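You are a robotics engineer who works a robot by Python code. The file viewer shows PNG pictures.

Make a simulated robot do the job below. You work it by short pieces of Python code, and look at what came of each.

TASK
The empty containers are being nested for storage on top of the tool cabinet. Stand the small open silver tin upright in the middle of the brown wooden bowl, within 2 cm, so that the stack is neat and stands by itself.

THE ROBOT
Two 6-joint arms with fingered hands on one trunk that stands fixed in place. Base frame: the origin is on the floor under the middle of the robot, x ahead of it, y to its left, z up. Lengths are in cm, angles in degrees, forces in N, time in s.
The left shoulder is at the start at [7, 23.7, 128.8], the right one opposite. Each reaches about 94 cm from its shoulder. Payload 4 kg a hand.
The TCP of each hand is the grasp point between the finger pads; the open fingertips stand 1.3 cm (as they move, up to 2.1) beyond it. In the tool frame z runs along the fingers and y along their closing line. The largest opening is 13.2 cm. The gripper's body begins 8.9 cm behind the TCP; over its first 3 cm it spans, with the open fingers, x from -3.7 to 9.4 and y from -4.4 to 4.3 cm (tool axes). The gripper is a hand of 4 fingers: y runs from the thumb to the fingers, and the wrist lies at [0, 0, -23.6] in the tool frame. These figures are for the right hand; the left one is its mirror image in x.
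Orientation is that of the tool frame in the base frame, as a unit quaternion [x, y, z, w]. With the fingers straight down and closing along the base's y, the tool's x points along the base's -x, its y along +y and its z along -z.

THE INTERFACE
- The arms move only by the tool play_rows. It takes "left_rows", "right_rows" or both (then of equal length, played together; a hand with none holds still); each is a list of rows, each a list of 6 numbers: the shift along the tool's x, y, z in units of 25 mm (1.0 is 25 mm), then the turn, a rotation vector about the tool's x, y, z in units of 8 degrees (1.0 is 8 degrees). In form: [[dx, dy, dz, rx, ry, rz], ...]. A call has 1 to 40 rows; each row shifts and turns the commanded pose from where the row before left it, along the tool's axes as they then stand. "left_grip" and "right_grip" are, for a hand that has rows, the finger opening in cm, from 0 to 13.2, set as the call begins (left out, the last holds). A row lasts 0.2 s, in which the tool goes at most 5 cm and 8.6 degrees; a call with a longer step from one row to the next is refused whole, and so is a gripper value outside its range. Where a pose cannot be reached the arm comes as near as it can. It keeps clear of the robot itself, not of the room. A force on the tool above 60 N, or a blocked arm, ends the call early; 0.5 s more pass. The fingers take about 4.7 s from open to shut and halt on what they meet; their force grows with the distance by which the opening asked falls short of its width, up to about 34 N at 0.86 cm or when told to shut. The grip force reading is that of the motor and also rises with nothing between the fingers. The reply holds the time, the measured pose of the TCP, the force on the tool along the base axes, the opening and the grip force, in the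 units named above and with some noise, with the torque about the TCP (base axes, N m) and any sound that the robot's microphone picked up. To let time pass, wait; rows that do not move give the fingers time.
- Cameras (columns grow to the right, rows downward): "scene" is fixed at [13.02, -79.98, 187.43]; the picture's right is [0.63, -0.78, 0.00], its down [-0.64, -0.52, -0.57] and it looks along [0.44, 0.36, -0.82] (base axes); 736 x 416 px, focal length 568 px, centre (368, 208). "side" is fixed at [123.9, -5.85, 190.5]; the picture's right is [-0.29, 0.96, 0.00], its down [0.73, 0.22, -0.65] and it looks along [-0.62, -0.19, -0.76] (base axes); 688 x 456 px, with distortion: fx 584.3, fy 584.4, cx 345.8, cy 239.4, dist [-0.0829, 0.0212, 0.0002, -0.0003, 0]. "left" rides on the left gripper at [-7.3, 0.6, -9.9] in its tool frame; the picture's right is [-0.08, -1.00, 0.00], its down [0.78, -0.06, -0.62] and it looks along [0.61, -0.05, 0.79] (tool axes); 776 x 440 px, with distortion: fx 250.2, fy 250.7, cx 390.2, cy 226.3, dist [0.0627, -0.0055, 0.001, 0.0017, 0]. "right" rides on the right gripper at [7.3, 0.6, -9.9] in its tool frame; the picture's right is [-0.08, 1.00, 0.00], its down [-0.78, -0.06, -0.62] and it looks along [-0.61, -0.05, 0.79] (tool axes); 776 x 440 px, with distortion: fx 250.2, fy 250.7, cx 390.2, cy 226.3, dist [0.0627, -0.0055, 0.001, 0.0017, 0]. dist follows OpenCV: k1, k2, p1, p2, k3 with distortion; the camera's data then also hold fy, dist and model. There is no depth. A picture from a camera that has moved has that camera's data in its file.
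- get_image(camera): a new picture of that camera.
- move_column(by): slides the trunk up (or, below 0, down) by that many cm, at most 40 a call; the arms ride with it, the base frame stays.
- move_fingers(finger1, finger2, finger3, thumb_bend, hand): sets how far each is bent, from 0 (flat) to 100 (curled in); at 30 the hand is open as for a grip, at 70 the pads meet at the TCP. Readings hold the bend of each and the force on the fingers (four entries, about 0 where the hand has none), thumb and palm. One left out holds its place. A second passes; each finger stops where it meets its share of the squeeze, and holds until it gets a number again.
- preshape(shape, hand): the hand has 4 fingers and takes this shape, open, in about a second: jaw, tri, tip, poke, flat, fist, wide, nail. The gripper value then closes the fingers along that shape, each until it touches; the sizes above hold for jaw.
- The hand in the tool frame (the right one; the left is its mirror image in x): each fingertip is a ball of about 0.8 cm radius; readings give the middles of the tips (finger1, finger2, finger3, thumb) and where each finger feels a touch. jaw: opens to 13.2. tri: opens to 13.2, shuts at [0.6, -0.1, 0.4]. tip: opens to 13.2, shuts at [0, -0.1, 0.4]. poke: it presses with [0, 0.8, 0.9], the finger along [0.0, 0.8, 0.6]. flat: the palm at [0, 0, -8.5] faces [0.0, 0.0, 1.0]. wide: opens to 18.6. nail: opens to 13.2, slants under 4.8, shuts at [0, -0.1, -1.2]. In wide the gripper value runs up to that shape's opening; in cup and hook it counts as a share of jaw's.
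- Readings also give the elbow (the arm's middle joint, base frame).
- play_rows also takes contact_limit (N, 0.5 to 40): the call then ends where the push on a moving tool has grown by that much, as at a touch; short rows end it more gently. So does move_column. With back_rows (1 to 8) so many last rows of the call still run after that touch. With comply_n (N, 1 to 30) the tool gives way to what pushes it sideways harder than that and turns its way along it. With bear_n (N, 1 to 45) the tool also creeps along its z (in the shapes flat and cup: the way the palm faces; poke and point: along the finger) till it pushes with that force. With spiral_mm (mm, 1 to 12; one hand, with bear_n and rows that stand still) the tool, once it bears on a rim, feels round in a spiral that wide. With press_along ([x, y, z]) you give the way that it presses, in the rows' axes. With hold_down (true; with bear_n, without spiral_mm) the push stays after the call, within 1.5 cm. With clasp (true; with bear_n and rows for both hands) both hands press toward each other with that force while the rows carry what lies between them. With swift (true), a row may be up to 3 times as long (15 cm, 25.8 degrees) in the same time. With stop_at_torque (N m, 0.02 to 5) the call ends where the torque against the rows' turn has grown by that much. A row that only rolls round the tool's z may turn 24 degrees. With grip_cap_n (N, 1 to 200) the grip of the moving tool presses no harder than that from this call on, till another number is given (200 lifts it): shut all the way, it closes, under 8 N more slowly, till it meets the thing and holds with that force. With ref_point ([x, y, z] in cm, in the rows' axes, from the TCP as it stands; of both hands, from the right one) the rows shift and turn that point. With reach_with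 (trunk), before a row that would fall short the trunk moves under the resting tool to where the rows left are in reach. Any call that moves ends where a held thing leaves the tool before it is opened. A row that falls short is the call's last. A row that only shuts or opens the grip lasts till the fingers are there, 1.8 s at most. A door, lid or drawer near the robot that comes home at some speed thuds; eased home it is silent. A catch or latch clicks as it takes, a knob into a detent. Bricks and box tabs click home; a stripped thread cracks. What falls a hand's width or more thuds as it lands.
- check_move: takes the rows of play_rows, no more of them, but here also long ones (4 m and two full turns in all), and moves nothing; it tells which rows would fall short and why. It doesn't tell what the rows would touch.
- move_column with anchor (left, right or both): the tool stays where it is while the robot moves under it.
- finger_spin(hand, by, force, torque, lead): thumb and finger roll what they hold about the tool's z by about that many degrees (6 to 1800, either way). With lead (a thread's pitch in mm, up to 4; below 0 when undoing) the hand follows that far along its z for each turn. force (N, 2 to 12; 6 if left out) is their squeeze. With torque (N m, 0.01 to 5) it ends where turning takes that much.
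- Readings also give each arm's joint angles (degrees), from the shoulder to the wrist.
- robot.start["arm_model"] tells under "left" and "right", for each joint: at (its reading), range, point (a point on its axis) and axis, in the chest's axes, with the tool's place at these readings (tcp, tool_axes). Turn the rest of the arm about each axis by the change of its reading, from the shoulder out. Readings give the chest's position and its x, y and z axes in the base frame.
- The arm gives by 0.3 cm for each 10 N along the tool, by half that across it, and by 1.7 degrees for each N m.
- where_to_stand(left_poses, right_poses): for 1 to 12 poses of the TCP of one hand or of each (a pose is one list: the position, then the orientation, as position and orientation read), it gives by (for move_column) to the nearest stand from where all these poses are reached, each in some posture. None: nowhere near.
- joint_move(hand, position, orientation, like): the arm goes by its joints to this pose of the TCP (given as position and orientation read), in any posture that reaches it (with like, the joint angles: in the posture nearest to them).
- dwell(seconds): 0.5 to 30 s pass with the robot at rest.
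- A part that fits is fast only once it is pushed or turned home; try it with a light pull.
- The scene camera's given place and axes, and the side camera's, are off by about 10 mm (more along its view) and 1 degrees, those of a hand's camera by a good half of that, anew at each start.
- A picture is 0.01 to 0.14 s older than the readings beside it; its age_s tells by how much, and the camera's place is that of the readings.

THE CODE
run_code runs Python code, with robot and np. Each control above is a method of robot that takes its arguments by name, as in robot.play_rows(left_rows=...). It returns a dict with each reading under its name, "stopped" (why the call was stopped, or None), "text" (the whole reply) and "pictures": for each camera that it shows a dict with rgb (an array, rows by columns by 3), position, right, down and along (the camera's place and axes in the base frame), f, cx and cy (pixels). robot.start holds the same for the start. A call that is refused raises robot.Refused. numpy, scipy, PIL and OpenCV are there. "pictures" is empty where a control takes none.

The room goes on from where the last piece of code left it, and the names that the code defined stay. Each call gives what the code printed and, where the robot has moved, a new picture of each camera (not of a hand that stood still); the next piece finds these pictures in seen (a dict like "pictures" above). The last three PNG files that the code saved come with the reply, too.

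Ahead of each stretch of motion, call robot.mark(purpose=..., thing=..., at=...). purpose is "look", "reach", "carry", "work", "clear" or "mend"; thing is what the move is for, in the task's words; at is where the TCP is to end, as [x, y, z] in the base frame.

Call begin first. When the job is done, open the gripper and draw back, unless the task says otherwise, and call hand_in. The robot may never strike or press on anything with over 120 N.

Request:
begin()

```text
The code runs in /workdir/runs/start0.
time: 0.0
left_position: [69.85, 23.72, 97.52]
left_orientation: [0.0, 1.0, 0.0, 0.0]
left_contact_force: [-0.3, -0.3, -0.6]
left_torque: [0.0, 0.03, -0.04]
left_gripper_width: 13.17
left_grip_force: 0.1
left_shape: jaw
left_bend: [30.0, 30.0, 30.0, 30.0]
left_finger forces: [0.0, 0.0, 0.0, 0.0, 0.0, 0.0]
left_fingertips: [[-2.36, 7.45, 0.47], [0.06, 7.38, 0.5], [2.23, 7.4, 0.54], [-0.01, -7.56, 0.41]]
left_joint angles: [53.0, 0.0, 0.0, 61.6, 0.0, -114.7, 90.0]
left_elbow: [37.65, 23.58, 109.99]
right_position: [37.83, -40.44, 123.35]
right_orientation: [-0.001, 1.0, -0.001, 0.0]
right_contact_force: [0.5, 0.2, -0.3]
right_torque: [0.0, 0.02, 0.01]
right_gripper_width: 13.2
right_grip_force: 0.0
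right_shape: jaw
right_bend: [30.0, 30.0, 30.0, 30.0]
right_finger forces: [0.0, 0.0, 0.0, 0.1, 0.1, 0.0]
right_fingertips: [[2.35, 7.32, 0.58], [-0.02, 7.47, 0.5], [-2.29, 7.41, 0.54], [-0.03, -7.5, 0.46]]
right_joint angles: [11.9, 124.3, 0.0, 122.0, -54.5, 83.2, 116.0]
right_elbow: [6.16, -53.22, 149.3]
trunk travel left (down, up): [-77.1, 16.9]
chest position: [-0.01, -0.02, 128.82]
chest axes: [[1.0, 0.0003, -0.0003], [-0.0003, 1.0, 0.0001], [0.0003, -0.0001, 1.0]]
at 0 s; pictures: scene, right, left, side
```

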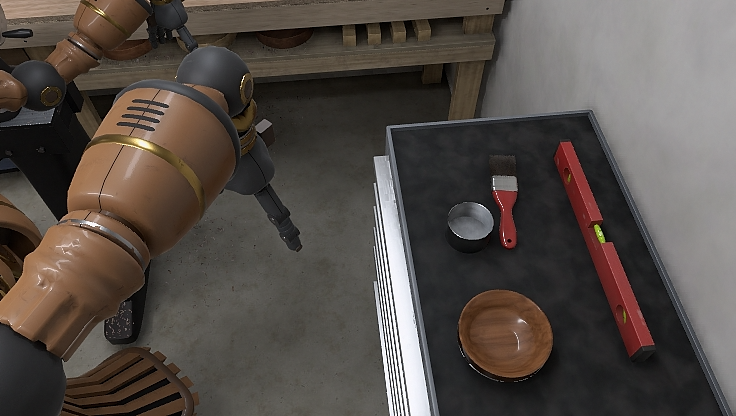

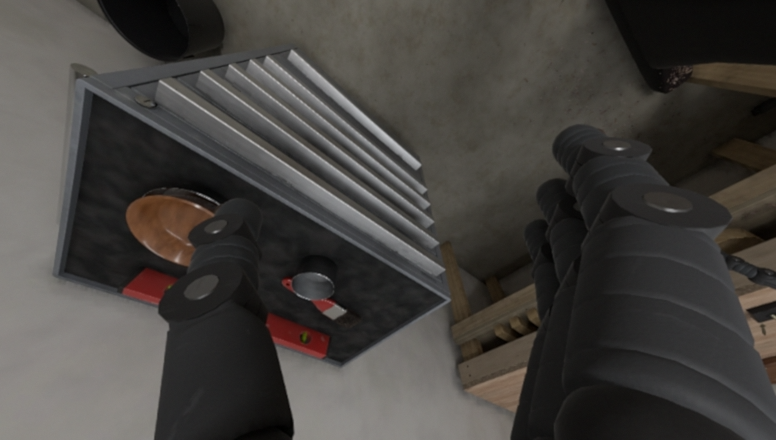

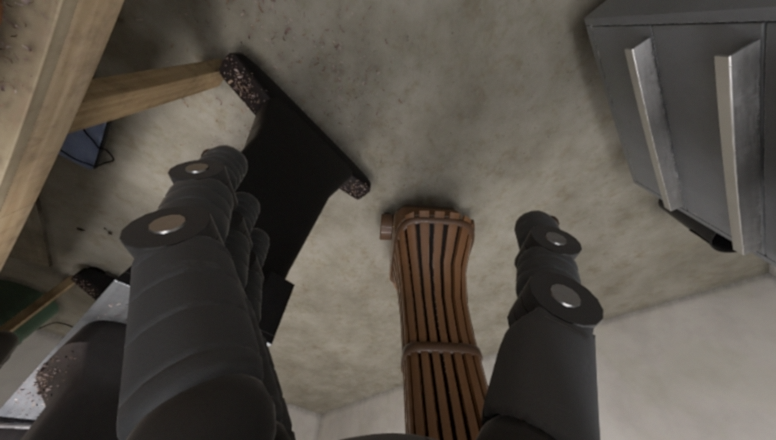

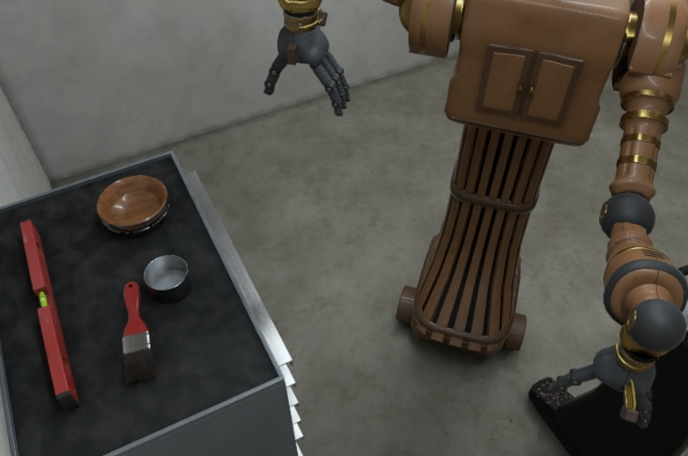

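```python
from PIL import Image
import cv2, os
P0 = robot.start['pictures']
for k,v in P0.items():
    print(k, {a:(b if a!='rgb' else b.shape) for a,b in v.items()})
print(robot.start['arm_model'])
def crop(p, box, s, name):
    im = Image.fromarray(p['rgb']).crop(box)
    im = im.resize((im.width*s, im.height*s), Image.BICUBIC)
    im.save(name)
crop(P0['scene'], (420,180,580,400), 5, 'a.png')
crop(P0['side'], (80,160,220,320), 6, 'b.png')
crop(P0['right'], (110,170,370,340), 4, 'c.png')
```

```text
scene {'position': array([ 13.02, -79.98, 187.43]), 'right': array([ 0.6281, -0.7782,  0.    ]), 'down': array([-0.6413, -0.5176, -0.5664]), 'along': array([ 0.4408,  0.3558, -0.8241]), 'f': 568.4, 'cx': 368.0, 'cy': 208.0, 'age_s': 0.018, 'rgb': (416, 736, 3)}
right {'position': array([ 30.51, -40.03, 133.24]), 'right': array([ 0.0752,  0.9972, -0.0016]), 'down': array([ 0.7851, -0.0581,  0.6165]), 'along': array([ 0.6147, -0.0476, -0.7873]), 'f': 250.2, 'cx': 390.2, 'cy': 226.3, 'fy': 250.7, 'dist': array([ 0.0627, -0.0055,  0.001 ,  0.0017,  0.    ]), 'model': 'radial', 'age_s': 0.03, 'rgb': (440, 776, 3)}
left {'position': array([ 77.22,  24.13, 107.25]), 'right': array([ 7.70e-02, -9.97e-01,  9.00e-04]), 'down': array([-0.7842, -0.06  ,  0.6176]), 'along': array([-0.6157, -0.0482, -0.7865]), 'f': 250.2, 'cx': 390.2, 'cy': 226.3, 'fy': 250.7, 'dist': array([ 0.0627, -0.0055,  0.001 ,  0.0017,  0.    ]), 'model': 'radial', 'age_s': 0.038, 'rgb': (440, 776, 3)}
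side {'position': array([123.9 ,  -5.85, 190.5 ]), 'right': array([-0.2904,  0.9569,  0.    ]), 'down': array([ 0.7291,  0.2213, -0.6476]), 'along': array([-0.6197, -0.1881, -0.7619]), 'f': 584.3, 'cx': 345.8, 'cy': 239.4, 'fy': 584.4, 'dist': array([-0.0829,  0.0212,  0.0002, -0.0003,  0.    ]), 'model': 'radial', 'age_s': 0.041, 'rgb': (456, 688, 3)}
{'left': {'at': [53.01, -0.01, 0.0, 61.64, -0.02, -114.65, 89.98], 'range': [[-66.0, 170.0], [-23.0, 147.0], [0.0, 0.0], [2.0, 144.0], [-164.0, 164.0], [-115.0, 115.0], [-172.0, 172.0]], 'point': [[6.96, 16.38, 0.03], [6.96, 23.68, 0.03], [15.55, 23.68, -6.44], [37.47, 23.67, -19.03], [48.71, 23.67, -17.31], [69.82, 23.67, -7.61], [69.82, 23.67, -13.11]], 'axis': [[0.0, -1.0, 0.0001], [0.6014, 0.0, 0.7989], [0.0, 0.0, 0.0], [-0.0001, -1.0, 0.0001], [-0.9087, 0.0001, -0.4174], [0.0, -1.0, -0.0002], [-0.0003, -0.0002, 1.0]], 'slides': [False, False, False, False, False, False, False], 'tcp': [69.83, 23.68, -31.25], 'tool_axes': [[-1.0, 0.0003, -0.0003], [0.0003, 1.0, 0.0002], [0.0003, 0.0002, -1.0]]}, 'right': {'at': [11.87, 124.33, 0.0, 121.99, -54.54, 83.24, 116.02], 'range': [[-66.0, 170.0], [-23.0, 147.0], [0.0, 0.0], [2.0, 144.0], [-164.0, 164.0], [-115.0, 115.0], [-172.0, 172.0]], 'point': [[6.96, -16.37, 0.03], [6.96, -23.66, 0.03], [5.71, -32.54, 5.96], [5.85, -53.26, 20.45], [16.91, -50.67, 20.97], [37.62, -40.51, 18.24], [37.62, -40.51, 12.74]], 'axis': [[0.0, -1.0, 0.0001], [-0.9785, 0.0, -0.2061], [0.0, 0.0, 0.0], [-0.1702, 0.564, 0.808], [0.8915, 0.4374, -0.1176], [-0.4407, 0.8977, -0.0014], [0.0008, -0.0012, -1.0]], 'slides': [False, False, False, False, False, False, False], 'tcp': [37.64, -40.54, -5.39], 'tool_axes': [[-1.0, -0.0023, -0.0008], [-0.0023, 1.0, -0.0012], [0.0008, -0.0012, -1.0]]}}
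at 0 s; pictures: a.png, b.png, c.png
```

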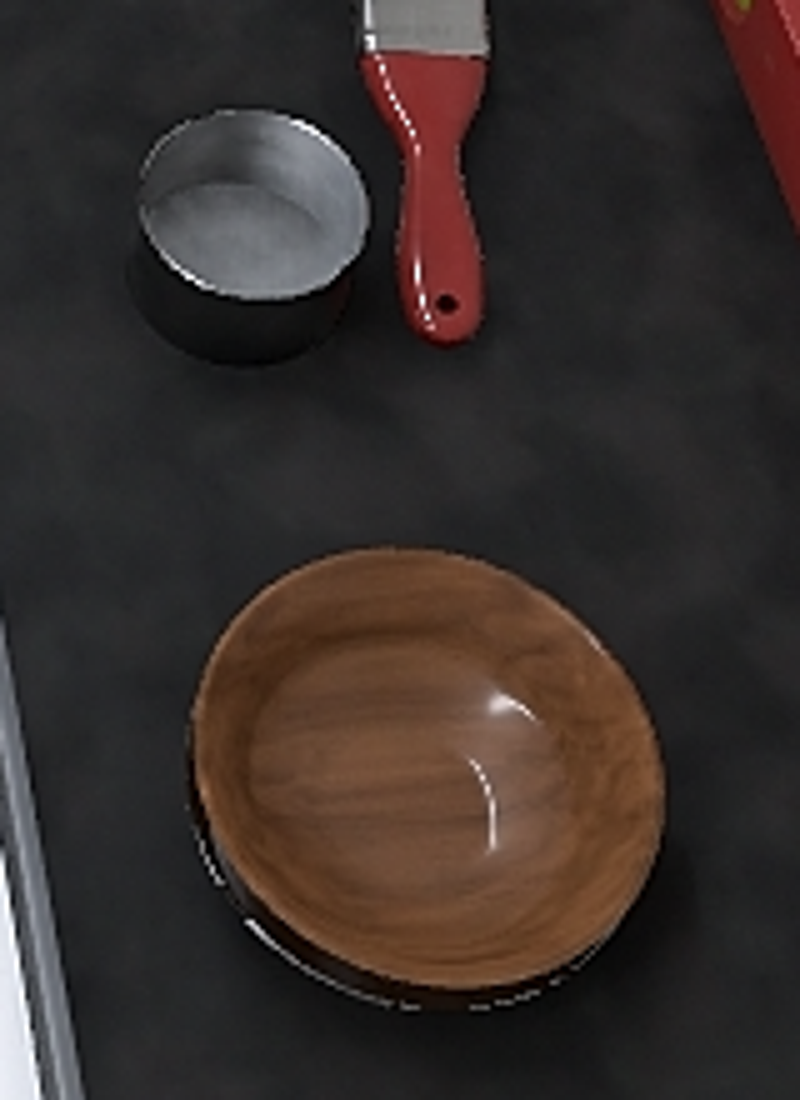

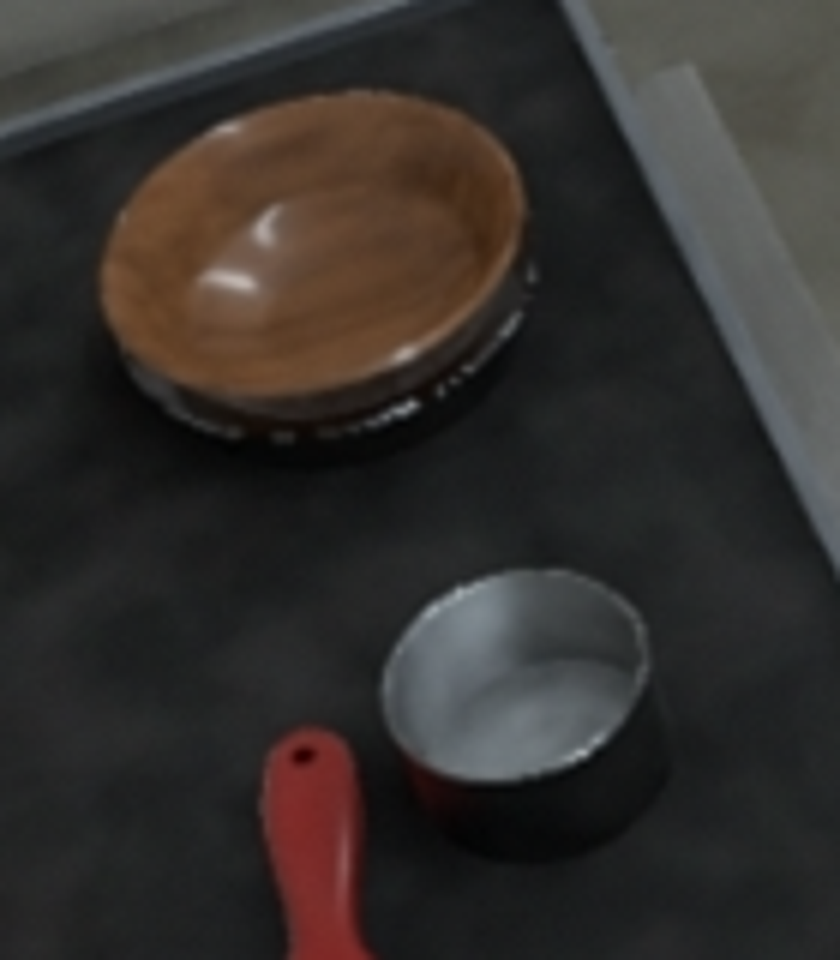

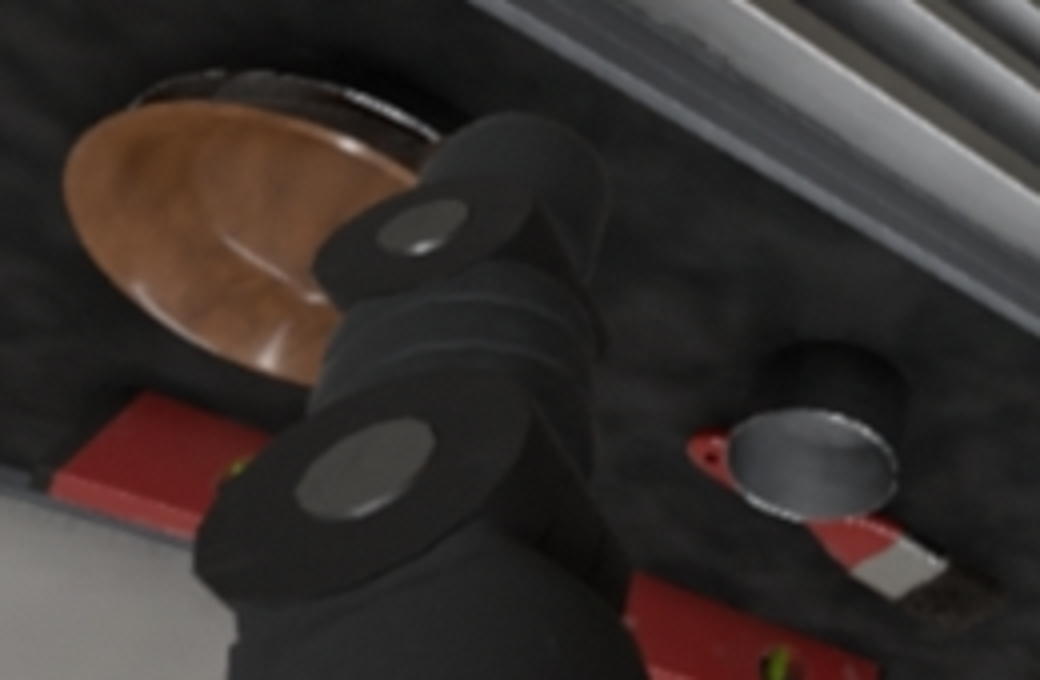

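```python
from scipy.optimize import least_squares
from scipy.spatial.transform import Rotation as Rot
def K(p): return np.array([[p['f'],0,p['cx']],[0,p.get('fy',p['f']),p['cy']],[0,0,1.]])
def D(p): return np.array(p.get('dist',np.zeros(5)),float)
def Rm(p): return np.array([p['right'],p['down'],p['along']],float)
def ray(p,uv):
    n = cv2.undistortPoints(np.array([[uv]],float),K(p),D(p))[0,0]
    d = Rm(p).T@np.array([n[0],n[1],1]); return np.array(p['position'],float), d/np.linalg.norm(d)
def proj(p,X):
    X=np.atleast_2d(X); c=(X-p['position'])@Rm(p).T
    return cv2.projectPoints(c.astype(float),np.zeros(3),np.zeros(3),K(p),D(p))[0][:,0]
def tri(obs):
    A=np.zeros((3,3));b=np.zeros(3);rs=[]
    for p,uv in obs:
        o,d=ray(p,uv);M=np.eye(3)-np.outer(d,d);A+=M;b+=M@o;rs.append((o,M))
    X=np.linalg.solve(A,b)
    return X.round(2),[round(float(np.linalg.norm(M@(X-o))),2) for o,M in rs]
def onz(p,uv,z):
    o,d=ray(p,uv);return o+d*(z-o[2])/d[2]
S,Sd,Rr=P0['scene'],P0['side'],P0['right']
def un(box,s,pts): return [((x+0.5)/s-0.5+box[0],(y+0.5)/s-0.5+box[1]) for x,y in pts]
a=lambda *p:un((420,180),5,p); b=lambda *p:un((80,160),6,p); c=lambda *p:un((110,170),4,p)
print('tin rim',tri([(S,a((254,204))[0]),(Sd,b((516,675))[0]),(Rr,c((812,465))[0])]))
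print('hole',tri([(S,a((447,303))[0]),(Sd,b((304,753))[0]),(Rr,c((711,456))[0])]))
print('bowl',tri([(S,a((429,767))[0]),(Sd,b((314,244))[0])]))
print('corner front-left',tri([(S,(387,126)),(Sd,(283,380)),(Rr,(450,299))]))
print('corner front-right',tri([(Sd,(173,152)),(Rr,(78,80))]))
print('corner back-left',tri([(S,(592,111)),(Rr,(341,366))]))
print('vial',tri([(S,(599,233)),(Sd,(43,299)),(Rr,(304,337))]))
for k in ['scene','side','right']:
    im=P0[k]['rgb'].astype(float)/255
    Image.fromarray((im**0.6*255).astype(np.uint8)).resize((im.shape[1]*2,im.shape[0]*2),Image.BICUBIC).save(k+'.png')
```

```text
tin rim (array([ 69.17, -58.71, 101.  ]), [0.32, 0.15, 0.35])
hole (array([ 72.11, -65.88,  97.62]), [0.29, 0.2, 0.34])
bowl (array([ 54.07, -75.11, 101.24]), [0.02, 0.02])
corner front-left (array([ 81.55, -30.08,  96.41]), [0.48, 0.21, 0.49])
corner front-right (array([ 33.82, -76.96,  97.63]), [0.18, 0.18])
corner back-left (array([113.36, -62.37,  96.49]), [0.55, 0.55])
vial (array([ 84.23, -73.01, 101.93]), [6.09, 3.68, 8.47])
at 0 s; pictures: scene.png, side.png, right.png
```

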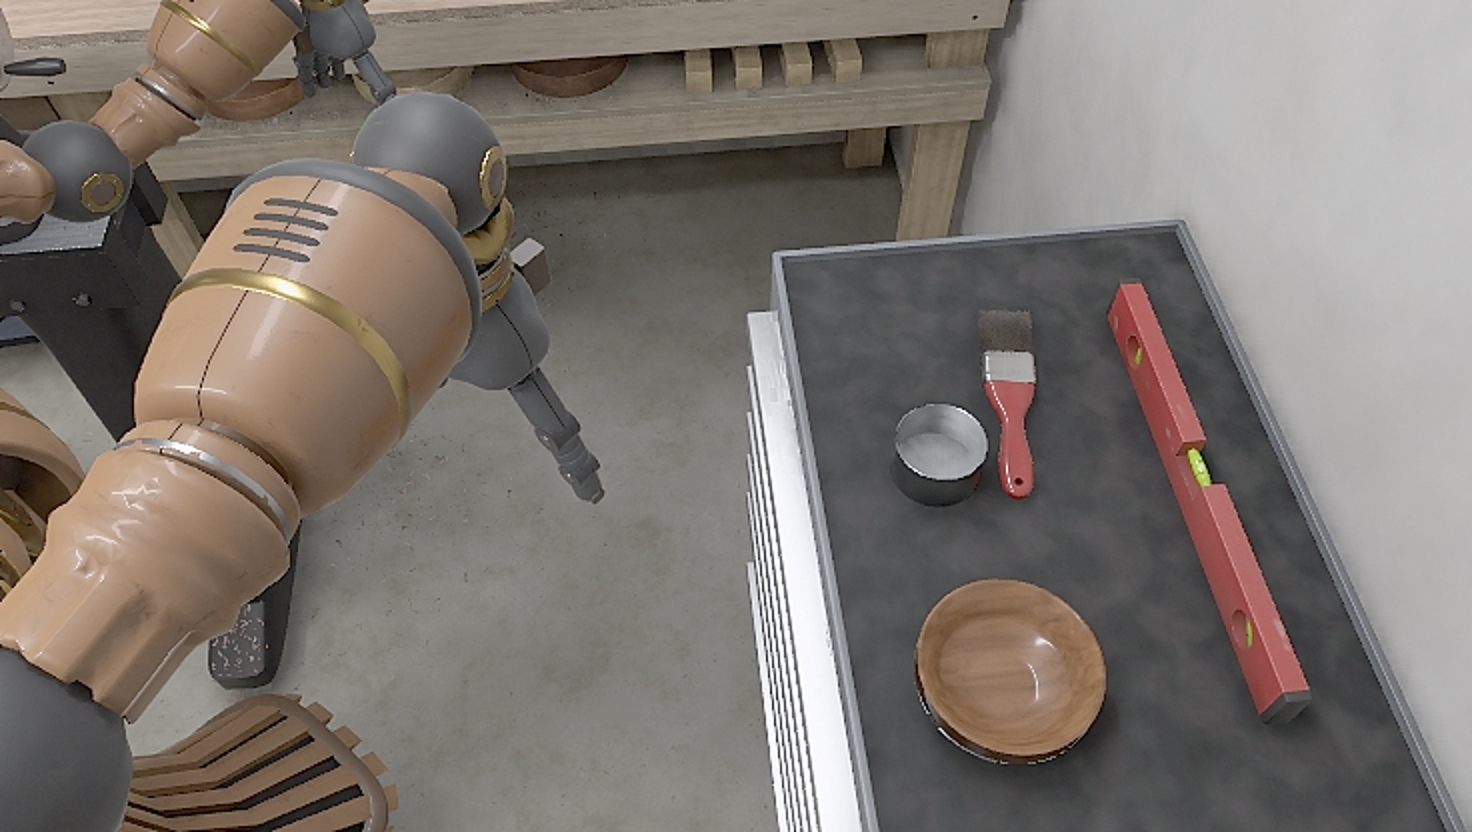

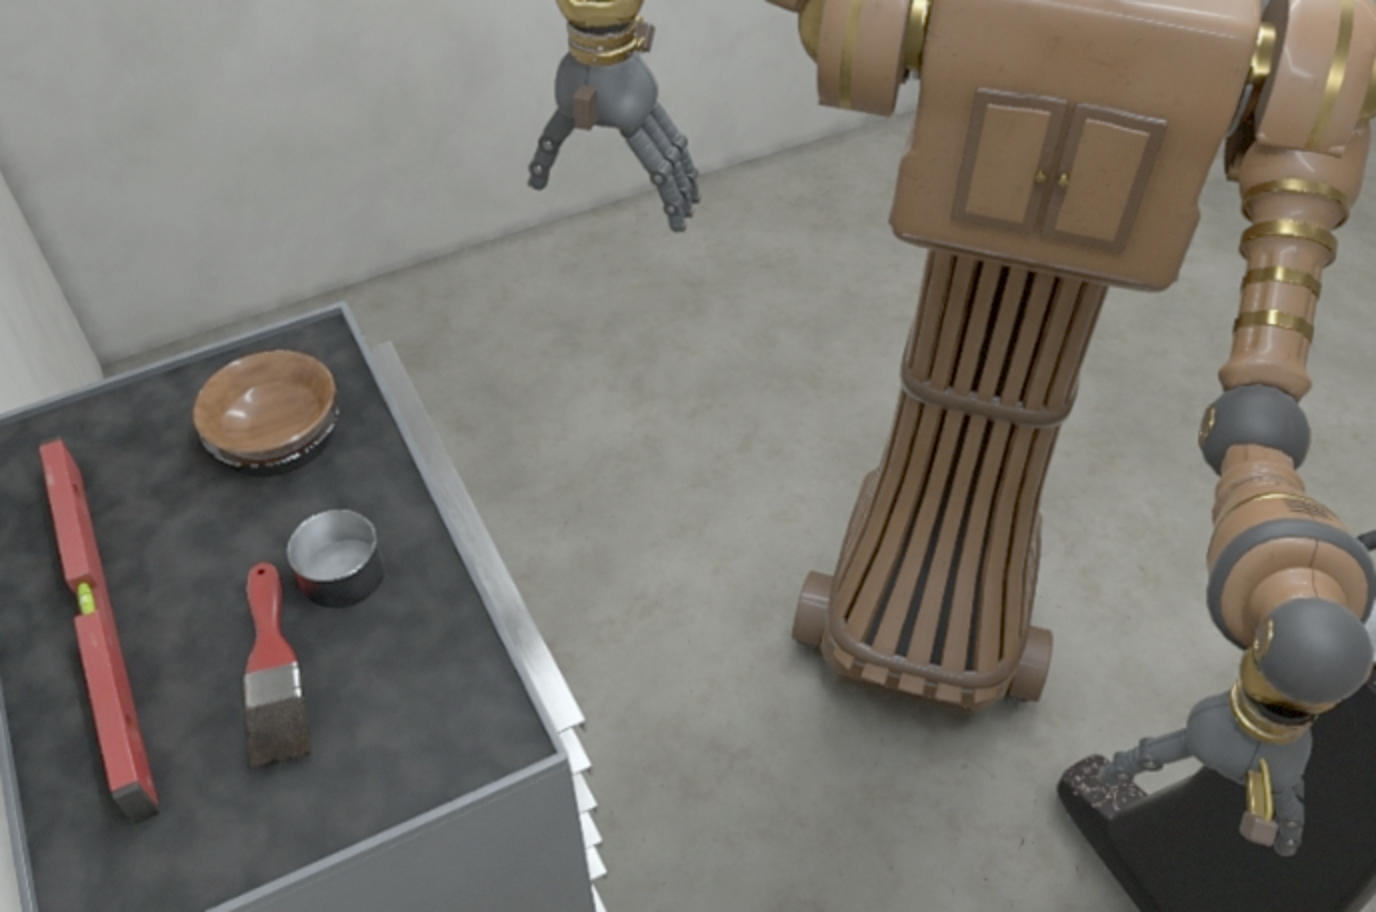

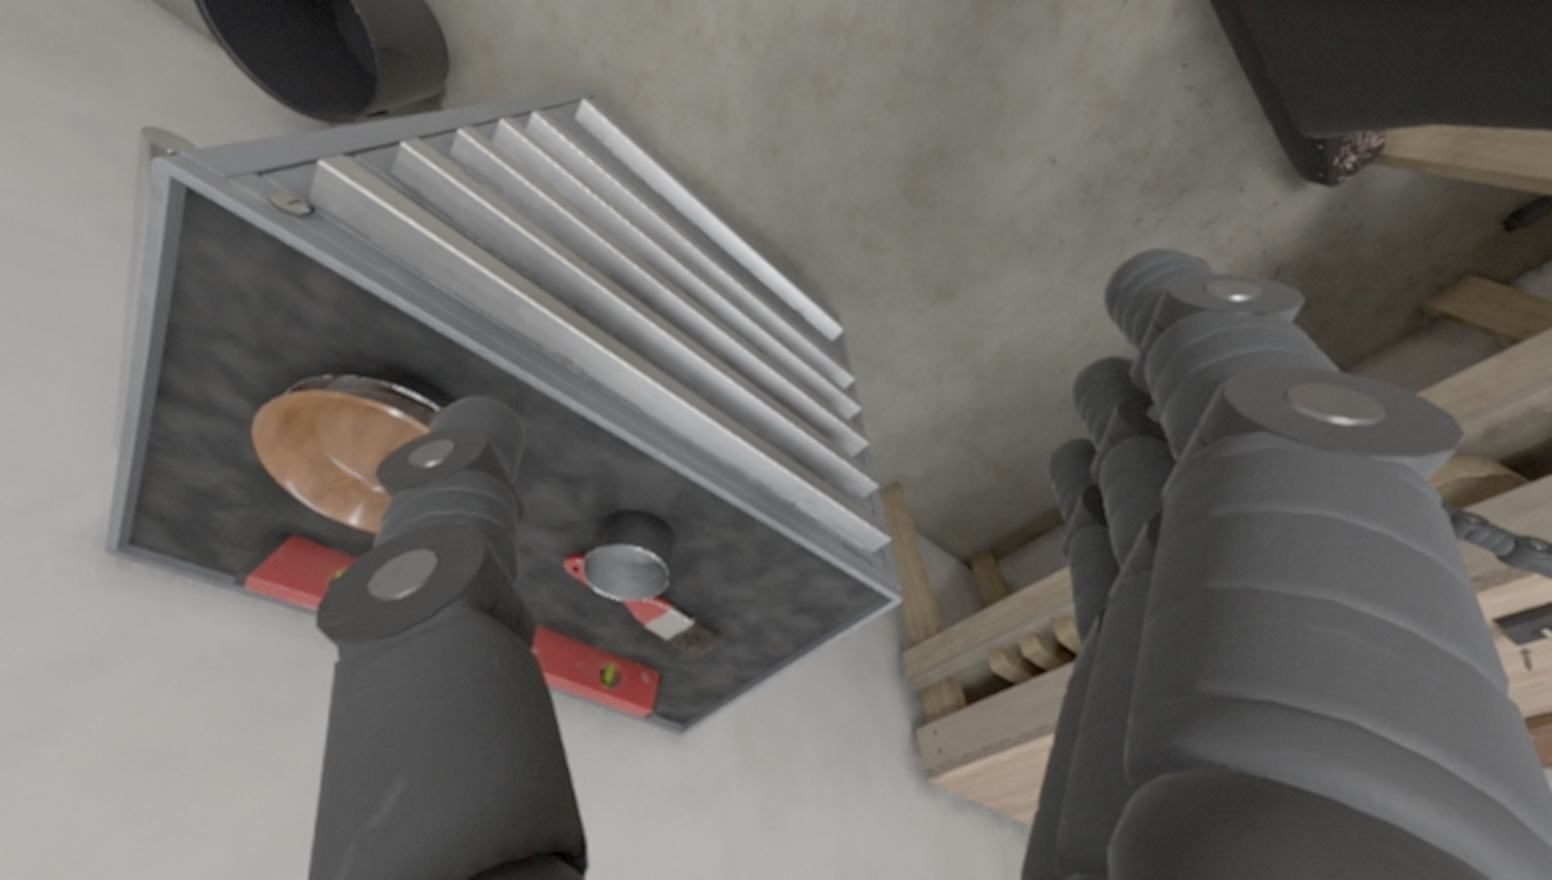

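```python
print('box',tri([(S,(265,131)),(Sd,(292,52))]))
print('thumb',tri([(S,(294,245)),(Sd,(269,90))]), 'true', [37.83,-47.94,122.9])
print(proj(S,[37.83,-47.94,122.9]),proj(Sd,[37.83,-47.94,122.9]),proj(Sd,[40.1,-33.04,122.85]), proj(Sd,Rr['position']))
def fitc(obs,x0,fixz=None):
    def res(x):
        r=[]
        z=x[2] if fixz is None else fixz
        for p,pts in obs:
            th=np.linspace(0,2*np.pi,1440)
            C=proj(p,np.c_[x[0]+x[3]*np.cos(th),x[1]+x[3]*np.sin(th),np.full(len(th),z)])
            for q in pts:
                r.append(cv2.pointPolygonTest(C.astype(np.float32),(float(q[0]),float(q[1])),True))
        return np.array(r)
    s=least_squares(res,x0,diff_step=1e-4,x_scale=1.0)
    return s.x.round(2), np.sqrt(np.mean(s.fun**2)).round(2)
tinS=a((140,200),(155,152),(190,120),(240,109),(300,121),(345,155),(369,210),(355,260),(315,290),(265,299),(210,290),(165,255))
tinD=b((383,695),(405,635),(460,590),(535,570),(600,585),(640,625),(648,665),(625,720),(575,760),(490,781),(430,768),(395,735))
tinR=c((728,455),(745,425),(800,409),(860,425),(896,470),(880,505),(825,521),(770,508),(740,485))
print('tin',fitc([(S,tinS),(Sd,tinD),(Rr,tinR)],[69,-58.7,101,4]))
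for o in [(S,tinS),(Sd,tinD),(Rr,tinR)]: print(fitc([o],[69,-58.7,101,4],101))
bS=a((193,740),(215,655),(280,580),(390,547),(500,568),(600,645),(655,740),(664,810),(635,900),(560,965),(460,988),(350,965),(260,895),(210,820))
bD=b((101,285),(125,205),(220,127),(350,91),(450,107),(510,160),(526,215),(495,290),(410,358),(270,397),(180,385),(125,345))
bR=c((65,185),(85,135),(135,108),(200,99),(290,115),(360,145),(410,175),(85,240),(135,300),(200,345),(270,375),(310,386))
print('bowl',fitc([(S,bS),(Sd,bD),(Rr,bR)],[54,-75,101,8]))
for o in [(S,bS),(Sd,bD),(Rr,bR)]: print(fitc([o],[54,-75,101,8],101.3))
# tin bottom
botS=a((130,270),(150,320),(200,355),(250,364),(300,352),(340,320))
botD=b((430,820),(480,850),(530,859),(600,843),(650,805),(670,760))
botR=c((760,375),(790,348),(835,340),(880,355),(905,385))
print('tin bottom',fitc([(S,botS),(Sd,botD),(Rr,botR)],[69,-58.7,96,4]))
flS=a((250,760),(275,685),(330,648),(400,638),(470,655),(270,835))
print(fitc([(S,flS)],[54,-75,98,5],98))
for nm,uv in [('handle end',(509,249)),('handle L',(500,235)),('neck L',(501,211)),('ferrule L',(492,190)),('bristle L',(489,157))]:
    print(nm,onz(S,uv,97).round(1))
```

```text
box (array([ 41.67, -40.56, 135.62]), [0.12, 0.12])
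thumb (array([ 36.72, -48.14, 122.94]), [0.14, 0.14]) true [37.83, -47.94, 122.9]
[[297.62019736 238.52357613]] [[267.12521032  93.75867531]] [[336.77306925 114.46433522]] [[315.85343171  32.76142763]]
tin (array([ 69.14, -58.76, 101.04,   4.18]), np.float64(1.18))
(array([ 68.87, -58.85, 101.  ,   4.14]), np.float64(0.17))
(array([ 69.11, -58.9 , 101.01,   4.25]), np.float64(0.15))
(array([ 69.73, -58.51, 102.03,   4.17]), np.float64(0.33))
bowl (array([ 54.3 , -74.86, 101.66,   7.39]), np.float64(1.06))
(array([ 54.25, -74.89, 101.  ,   7.43]), np.float64(0.26))
(array([ 53.89, -75.24, 101.  ,   7.59]), np.float64(0.23))
(array([ 54.96, -75.1 , 101.  ,   7.62]), np.float64(0.44))
tin bottom (array([ 69.16, -58.81,  96.31,   4.07]), np.float64(1.22))
(array([ 54.76, -74.54,  98.13,   5.13]), np.float64(0.31))
handle end [ 70.6 -66.9  97. ]
handle L [ 72.1 -64.   97. ]
neck L [ 76.9 -61.3  97. ]
ferrule L [ 80.1 -57.3  97. ]
bristle L [ 86.9 -52.3  97. ]
at 0 s; pictures: none, as the robot has not moved
```

```python
R0=Rot.from_quat([0,1,0,0])
def ori(yaw,lean): return Rot.from_euler('z',yaw,degrees=True)*Rot.from_euler('y',-lean,degrees=True)*R0
def rows_from(poses,p,R):
    rows=[]
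    for q,Q in poses:
        rows.append(list(R.inv().apply(np.array(q)-p)/2.5)+list((R.inv()*Q).as_rotvec(degrees=True)/8))
        p,R=np.array(q,float),Q
    return [[float(v) for v in r] for r in rows]
def bez(ctrl,t):
    c=np.array(ctrl,float)
    while len(c)>1: c=c[:-1]*(1-t)+c[1:]*t
    return c[0]
def path(ctrl,Ra,Rb,n,ease=True):
    out=[];rv=(Ra.inv()*Rb).as_rotvec()
    for i in range(1,n+1):
        t=i/n; s=(0.5-0.5*np.cos(np.pi*t)) if ease else t
        out.append((bez(ctrl,s),Ra*Rot.from_rotvec(rv*s)))
    return out
def show(r):
    for k in r:
        if k.startswith('right') or k in('time','stopped','sound','chest position'): print(k,r[k])
p=np.array(robot.start['right_position']);R=Rot.from_quat(robot.start['right_orientation'])
for yaw,lean in [(-35,0),(-35,6),(-35,10),(-35,14),(-45,10),(-25,10)]:
    Q=ori(yaw,lean)
    ps=path([p,[64,-56,118],[69.15,-58.8,107]],R,Q,14)+[([69.15,-58.8,99.3],Q),([69.15,-58.8,108],Q),([54.2,-75,108],Q),([54.2,-75,100.5],Q),([52,-72,115],Q)]
    print(yaw,lean,Q.as_matrix()[:,2].round(2),robot.check_move(right_rows=rows_from(ps,p,R))['text'])
```

```text
-35 0 [ 0.  0. -1.] right hand would fall short: row 9, 10, 11, 12, 13, 14, 15, 16, 17, 18 (row 9: joint 2 at its end (1 is at the shoulder); short by 1.3 cm and 1.0 degrees; another posture of the arm reaches the last pose; with reach_with the robot looks for a place from which the rows are in reach)
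right fingertips at the last pose, as now bent (base frame): [[54.2, -64.7, 114.6], [56.1, -66.0, 114.6], [58.0, -67.3, 114.6], [47.6, -78.2, 114.6]]
-35 6 [ 0.09 -0.06 -0.99] right hand would fall short: row 10, 11, 12, 13, 14, 15, 16 (row 10: joint 2 at its end (1 is at the shoulder); short by 1.6 cm and 2.0 degrees; another posture of the arm reaches the last pose; with reach_with the robot looks for a place from which the rows are in reach)
right fingertips at the last pose, as now bent (base frame): [[54.3, -64.7, 114.3], [56.2, -66.1, 114.5], [58.0, -67.4, 114.8], [47.6, -78.3, 114.6]]
-35 10 [ 0.14 -0.1  -0.98] right hand would fall short: row 11, 12, 13, 14, 15, 16 (row 11: joint 2 at its end (1 is at the shoulder); short by 1.2 cm and 1.0 degrees; another posture of the arm reaches the last pose; with reach_with the robot looks for a place from which the rows are in reach)
right fingertips at the last pose, as now bent (base frame): [[54.3, -64.8, 114.1], [56.2, -66.1, 114.5], [58.0, -67.4, 114.9], [47.6, -78.3, 114.6]]
-35 14 [ 0.2  -0.14 -0.97] right hand would fall short: row 13, 14, 15, 16 (row 13: joint 2 at its end (1 is at the shoulder); short by 1.0 cm and 1.0 degrees; another posture of the arm reaches the last pose; with reach_with the robot looks for a place from which the rows are in reach)
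right fingertips at the last pose, as now bent (base frame): [[54.4, -64.8, 114.0], [56.2, -66.1, 114.5], [58.0, -67.4, 115.1], [47.6, -78.3, 114.6]]
-45 10 [ 0.12 -0.12 -0.98] right hand would fall short: row 10, 11, 12, 13, 14, 15, 16 (row 10: joint 2 at its end (1 is at the shoulder); short by 0.9 cm and 1.0 degrees; another posture of the arm reaches the last pose; with reach_with the robot looks for a place from which the rows are in reach)
right fingertips at the last pose, as now bent (base frame): [[55.6, -65.3, 114.1], [57.2, -66.9, 114.5], [58.8, -68.5, 114.9], [46.6, -77.5, 114.6]]
-25 10 [ 0.16 -0.07 -0.98] right hand would fall short: row 12, 13, 14, 15, 16 (row 12: joint 2 at its end (1 is at the shoulder); short by 0.9 cm and 1.0 degrees; another posture of the arm reaches the last pose; with reach_with the robot looks for a place from which the rows are in reach)
right fingertips at the last pose, as now bent (base frame): [[53.0, -64.5, 114.1], [55.1, -65.4, 114.5], [57.1, -66.4, 114.9], [48.8, -78.9, 114.6]]
at 0 s; pictures: scene, side
```

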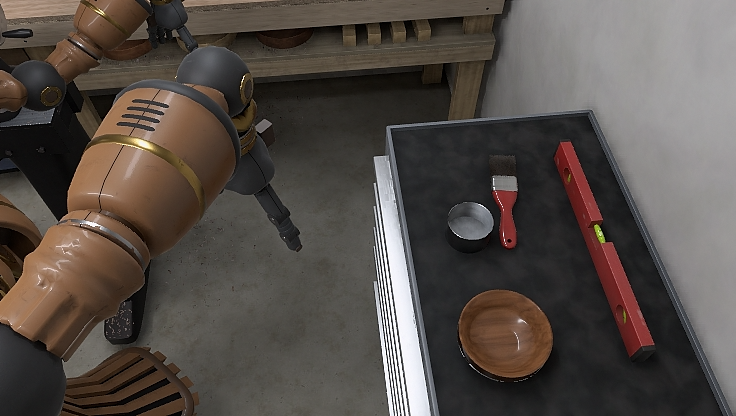

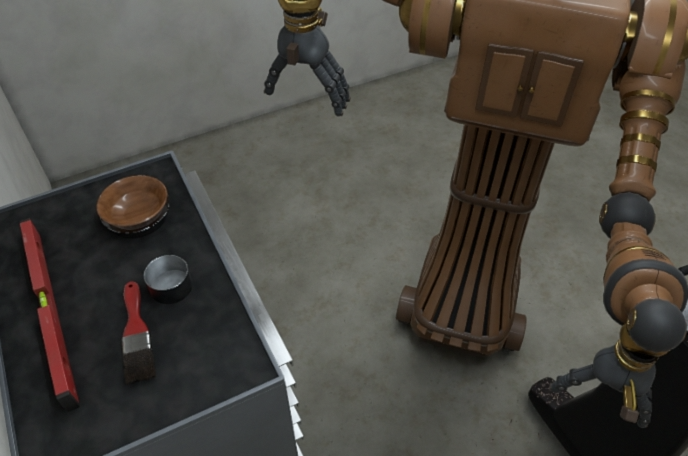

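```python
M=robot.start['arm_model']['right']
at=np.array(M['at']);rng=np.array(M['range']);pts=np.array(M['point']);ax=np.array(M['axis'])
chest=np.array([0,0,128.8]); idx=[0,1,3,4,5,6]
def fk(q,ch=chest):
    Rt=np.eye(3);t=np.zeros(3);el=None
    for i in idx:
        if i==3: el=Rt@pts[3]+t+ch
        r=Rot.from_rotvec(ax[i]/np.linalg.norm(ax[i])*np.radians(q[i]-at[i])).as_matrix()
        t=t+Rt@(pts[i]-r@pts[i]);Rt=Rt@r
    return Rt@np.array(M['tcp'])+t+ch, Rot.from_matrix(Rt@np.array(M['tool_axes']).T), el
def ik(pos,Q,q0,ch=chest,bound=True):
    def f(x):
        q=np.zeros(7);q[idx]=x;a_,B,_=fk(q,ch)
        return np.r_[a_-pos,(B.inv()*Q).as_rotvec(degrees=True)*0.4]
    x0=np.array(q0)[idx]
    kw=dict(bounds=(rng[idx,0],rng[idx,1])) if bound else {}
    if bound: x0=np.clip(x0,rng[idx,0]+1e-3,rng[idx,1]-1e-3)
    s=least_squares(f,x0,**kw)
    q=np.zeros(7);q[idx]=s.x;return q,np.linalg.norm(s.fun)
rs=np.random.RandomState(0)
def allsol(pos,Q,ch=chest):
    out=[]
    for k in range(25):
        q,e=ik(np.array(pos),Q,rs.uniform(rng[:,0],rng[:,1]),ch)
        if e<0.05 and not any(np.abs(q-o).max()<2 for o in out): out.append(q)
    return out
for lean in [0,5,10,15,20,25]:
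    for nm,pos in [('tin',[69.15,-58.8,99.3]),('bowl',[54.2,-75,100.8])]:
        print(lean,nm,[(q.round(0).tolist(),fk(q)[2].round(0).tolist()) for q in allsol(pos,ori(-35,lean))])
```

```text
0 tin []
0 bowl [([69.0, 48.0, 0.0, 22.0, 16.0, -97.0, -99.0], [30.0, -50.0, 123.0])]
5 tin [([70.0, 30.0, 0.0, 26.0, 9.0, -93.0, -82.0], [37.0, -42.0, 121.0])]
5 bowl [([55.0, 52.0, 0.0, 40.0, 28.0, -99.0, -93.0], [27.0, -52.0, 118.0]), ([55.0, 52.0, 0.0, 40.0, -152.0, 99.0, 87.0], [27.0, -52.0, 118.0]), ([-66.0, 128.0, 0.0, 40.0, 160.0, -62.0, -96.0], [29.0, -52.0, 135.0]), ([-66.0, 128.0, 0.0, 40.0, -20.0, 62.0, 84.0], [29.0, -52.0, 135.0])]
10 tin [([60.0, 31.0, 0.0, 42.0, 13.0, -96.0, -79.0], [35.0, -42.0, 116.0])]
10 bowl [([-58.0, 125.0, 0.0, 51.0, -29.0, 53.0, 89.0], [26.0, -53.0, 137.0]), ([45.0, 55.0, 0.0, 51.0, 37.0, -97.0, -88.0], [24.0, -53.0, 116.0]), ([-58.0, 125.0, 0.0, 51.0, 151.0, -53.0, -91.0], [26.0, -53.0, 137.0]), ([45.0, 55.0, 0.0, 51.0, -143.0, 97.0, 92.0], [24.0, -53.0, 116.0])]
15 tin [([54.0, 32.0, 0.0, 52.0, 16.0, -95.0, -76.0], [33.0, -43.0, 114.0])]
15 bowl [([37.0, 58.0, 0.0, 59.0, 44.0, -92.0, -83.0], [21.0, -54.0, 116.0]), ([-51.0, 122.0, 0.0, 59.0, -40.0, 46.0, 96.0], [23.0, -54.0, 138.0]), ([37.0, 58.0, 0.0, 59.0, -136.0, 92.0, 97.0], [21.0, -54.0, 116.0]), ([-51.0, 122.0, 0.0, 59.0, 140.0, -46.0, -84.0], [23.0, -54.0, 138.0])]
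20 tin [([-64.0, 147.0, 0.0, 60.0, 154.0, -35.0, -68.0], [35.0, -43.0, 139.0]), ([49.0, 33.0, 0.0, 60.0, -163.0, 93.0, 106.0], [32.0, -43.0, 111.0]), ([49.0, 33.0, 0.0, 60.0, 17.0, -93.0, -74.0], [32.0, -43.0, 111.0]), ([-64.0, 147.0, 0.0, 60.0, -26.0, 35.0, 112.0], [35.0, -43.0, 139.0])]
20 bowl [([-45.0, 118.0, 0.0, 66.0, -52.0, 40.0, 104.0], [21.0, -55.0, 138.0]), ([28.0, 62.0, 0.0, 66.0, 50.0, -86.0, -78.0], [18.0, -55.0, 116.0]), ([28.0, 62.0, 0.0, 66.0, -130.0, 86.0, 102.0], [18.0, -55.0, 116.0])]
25 tin [([44.0, 34.0, 0.0, 66.0, -163.0, 90.0, 109.0], [30.0, -44.0, 110.0]), ([44.0, 34.0, 0.0, 66.0, 17.0, -90.0, -71.0], [30.0, -44.0, 110.0]), ([-61.0, 146.0, 0.0, 66.0, 143.0, -27.0, -59.0], [34.0, -44.0, 140.0])]
25 bowl [([20.0, 67.0, 0.0, 72.0, 55.0, -78.0, -72.0], [15.0, -57.0, 117.0]), ([-39.0, 113.0, 0.0, 72.0, 113.0, -36.0, -67.0], [18.0, -57.0, 138.0]), ([20.0, 67.0, 0.0, 72.0, -125.0, 78.0, 108.0], [15.0, -57.0, 117.0]), ([-39.0, 113.0, 0.0, 72.0, -67.0, 36.0, 113.0], [18.0, -57.0, 138.0])]
at 0 s; pictures: none, as the robot has not moved
```

```python
up=[-58,140,0,45,-29,53,89]; dn=[55,35,0,45,-155,95,95]
def ori2(yaw,lean,side=0): return Rot.from_euler('z',yaw,degrees=True)*Rot.from_euler('x',side,degrees=True)*Rot.from_euler('y',-lean,degrees=True)*R0
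for dz in [0,-8]:
  for yaw in [0,-10,-20]:
    for lean in [8,12,15,18]:
      for side in [0,4]:
        ch=chest+[0,0,dz]
        q,e=ik(np.array([69.15,-58.8,99.3]),ori2(yaw,lean,side),up,ch,False)
        print(dz,yaw,lean,side,q.round(1),round(e,2))
for yaw in [-35,-45,-55,-65]:
    for lean in [8,12,15]:
        q,e=ik(np.array([69.15,-58.8,99.3]),ori2(yaw,lean),dn,chest,False)
        print('dn',yaw,lean,q.round(1),round(e,2))
```

```text
0 0 8 0 [-77.  147.9   0.   33.4  -3.1  61.   59.5] 0.0
0 0 8 4 [-81.7 147.4   0.   24.9   3.4  67.5  56.5] 0.0
0 0 12 0 [-71.9 146.2   0.   42.6  -4.3  52.6  58.9] 0.0
0 0 12 4 [-74.9 145.6   0.   37.1   1.7  57.7  55.5] 0.0
0 0 15 0 [-69.  144.9   0.   48.   -4.7  47.1  58.2] 0.0
0 0 15 4 [-71.4 144.2   0.   43.3   1.4  51.8  54.5] 0.0
0 0 18 0 [-66.6 143.5   0.   52.5  -4.8  42.   57.3] 0.0
0 0 18 4 [-68.7 142.9   0.   48.5   1.4  46.5  53.2] 0.0
0 -10 8 0 [-75.9 148.2   0.   35.3  -5.2  59.4  70.8] 0.0
0 -10 8 4 [-78.6 147.3   0.   30.4   0.6  63.4  67.5] 0.0
0 -10 12 0 [-70.8 146.6   0.   44.7  -7.5  50.6  71.3] 0.0
0 -10 12 4 [-72.6 145.7   0.   41.3  -1.6  53.8  67.4] 0.0
0 -10 15 0 [-67.9 145.5   0.   50.3  -9.   44.7  71.6] 0.0
0 -10 15 4 [-69.3 144.5   0.   47.3  -2.8  47.7  67.2] 0.0
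0 -10 18 0 [-65.4 144.3   0.   55.1 -10.3  39.2  71.9] 0.0
0 -10 18 4 [-66.6 143.2   0.   52.4  -3.7  42.1  66.8] 0.0
0 -20 8 0 [-75.4 148.6   0.   36.4  -7.1  58.5  82.2] 0.0
0 -20 8 4 [-76.5 147.4   0.   34.1  -1.9  60.4  78.8] 0.0
0 -20 12 0 [-70.3 147.3   0.   46.  -10.5  49.5  83.8] 0.0
0 -20 12 4 [-71.  146.    0.   44.3  -5.   50.9  79.7] 0.0
0 -20 15 0 [-67.3 146.3   0.   51.6 -13.1  43.4  85.2] 0.0
0 -20 15 4 [-67.9 144.9   0.   50.2  -7.2  44.7  80.5] 0.0
0 -20 18 0 [-64.9 145.3   0.   56.5 -15.8  37.8  86.9] 0.0
0 -20 18 4 [-65.3 143.9   0.   55.2  -9.3  38.9  81.5] 0.0
-8 0 8 0 [-68.1 147.6   0.   35.3  -8.1  66.8  61.6] 0.0
-8 0 8 4 [-72.2 147.    0.   27.8  -2.1  72.6  58.7] 0.0
-8 0 12 0 [-62.9 145.8   0.   44.2  -9.9  58.8  61.9] 0.0
-8 0 12 4 [-65.7 145.2   0.   39.1  -4.2  63.4  58.7] 0.0
-8 0 15 0 [-59.8 144.4   0.   49.6 -11.   53.4  62. ] 0.0
-8 0 15 4 [-62.1 143.8   0.   45.2  -5.2  57.6  58.5] 0.0
-8 0 18 0 [-57.2 143.    0.   54.2 -11.9  48.4  61.9] 0.0
-8 0 18 4 [-59.2 142.3   0.   50.3  -6.   52.4  58.2] 0.0
-8 -10 8 0 [-67.1 147.9   0.   37.1 -10.   65.3  72.8] 0.0
-8 -10 8 4 [-69.5 146.9   0.   32.6  -4.7  68.9  69.8] 0.0
-8 -10 12 0 [-61.9 146.3   0.   46.3 -12.8  56.9  74. ] 0.0
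-8 -10 12 4 [-63.5 145.3   0.   43.   -7.5  59.8  70.6] 0.0
-8 -10 15 0 [-58.8 145.    0.   51.8 -14.8  51.3  74.9] 0.0
-8 -10 15 4 [-60.1 144.    0.   49.   -9.2  53.9  71.1] 0.0
-8 -10 18 0 [-56.1 143.7   0.   56.6 -16.8  46.   75.9] 0.0
-8 -10 18 4 [-57.1 142.7   0.   54.1 -11.   48.4  71.7] 0.0
-8 -20 8 0 [-66.6 148.3   0.   38.1 -11.8  64.5  84. ] 0.0
-8 -20 8 4 [-67.6 147.    0.   36.   -7.1  66.1  81.1] 0.0
-8 -20 12 0 [-61.4 146.9   0.   47.5 -15.5  56.   86.1] 0.0
-8 -20 12 4 [-62.  145.6   0.   45.9 -10.7  57.2  82.8] 0.0
-8 -20 15 0 [-58.3 145.8   0.   53.1 -18.4  50.2  87.9] 0.0
-8 -20 15 4 [-58.7 144.5   0.   51.8 -13.3  51.2  84.2] 0.0
-8 -20 18 0 [-55.7 144.8   0.   58.1 -21.4  44.8  89.9] 0.0
-8 -20 18 4 [-55.9 143.4   0.   56.8 -16.   45.7  85.8] 0.0
dn -35 8 [  63.6   30.7    0.    36.6 -167.9   95.2   99.9] 0.0
dn -35 12 [  57.7   31.6    0.    46.2 -165.6   95.5  102.2] 0.0
dn -35 15 [  54.1   32.2    0.    51.9 -164.4   94.8  103.8] 0.0
dn -45 8 [  64.2   30.1    0.    35.8 -169.8   95.2  109.9] 0.0
dn -45 12 [  58.5   30.7    0.    45.3 -168.5   95.8  112.1] 0.0
dn -45 15 [  55.    31.     0.    50.9 -168.1   95.4  113.6] 0.0
dn -55 8 [  65.2   29.5    0.    34.2 -171.9   95.1  119.8] 0.0
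dn -55 12 [  59.7   29.7    0.    43.5 -171.5   96.   121.8] 0.0
dn -55 15 [  56.4   29.8    0.    49.  -171.7   95.8  123.1] 0.0
dn -65 8 [  66.7   28.9    0.    31.6 -174.    94.7  129.6] 0.0
dn -65 12 [  61.5   28.8    0.    40.8 -174.4   96.   131.4] 0.0
dn -65 15 [  58.4   28.6    0.    46.  -175.3   96.1  132.5] 0.0
at 0 s; pictures: none, as the robot has not moved
```

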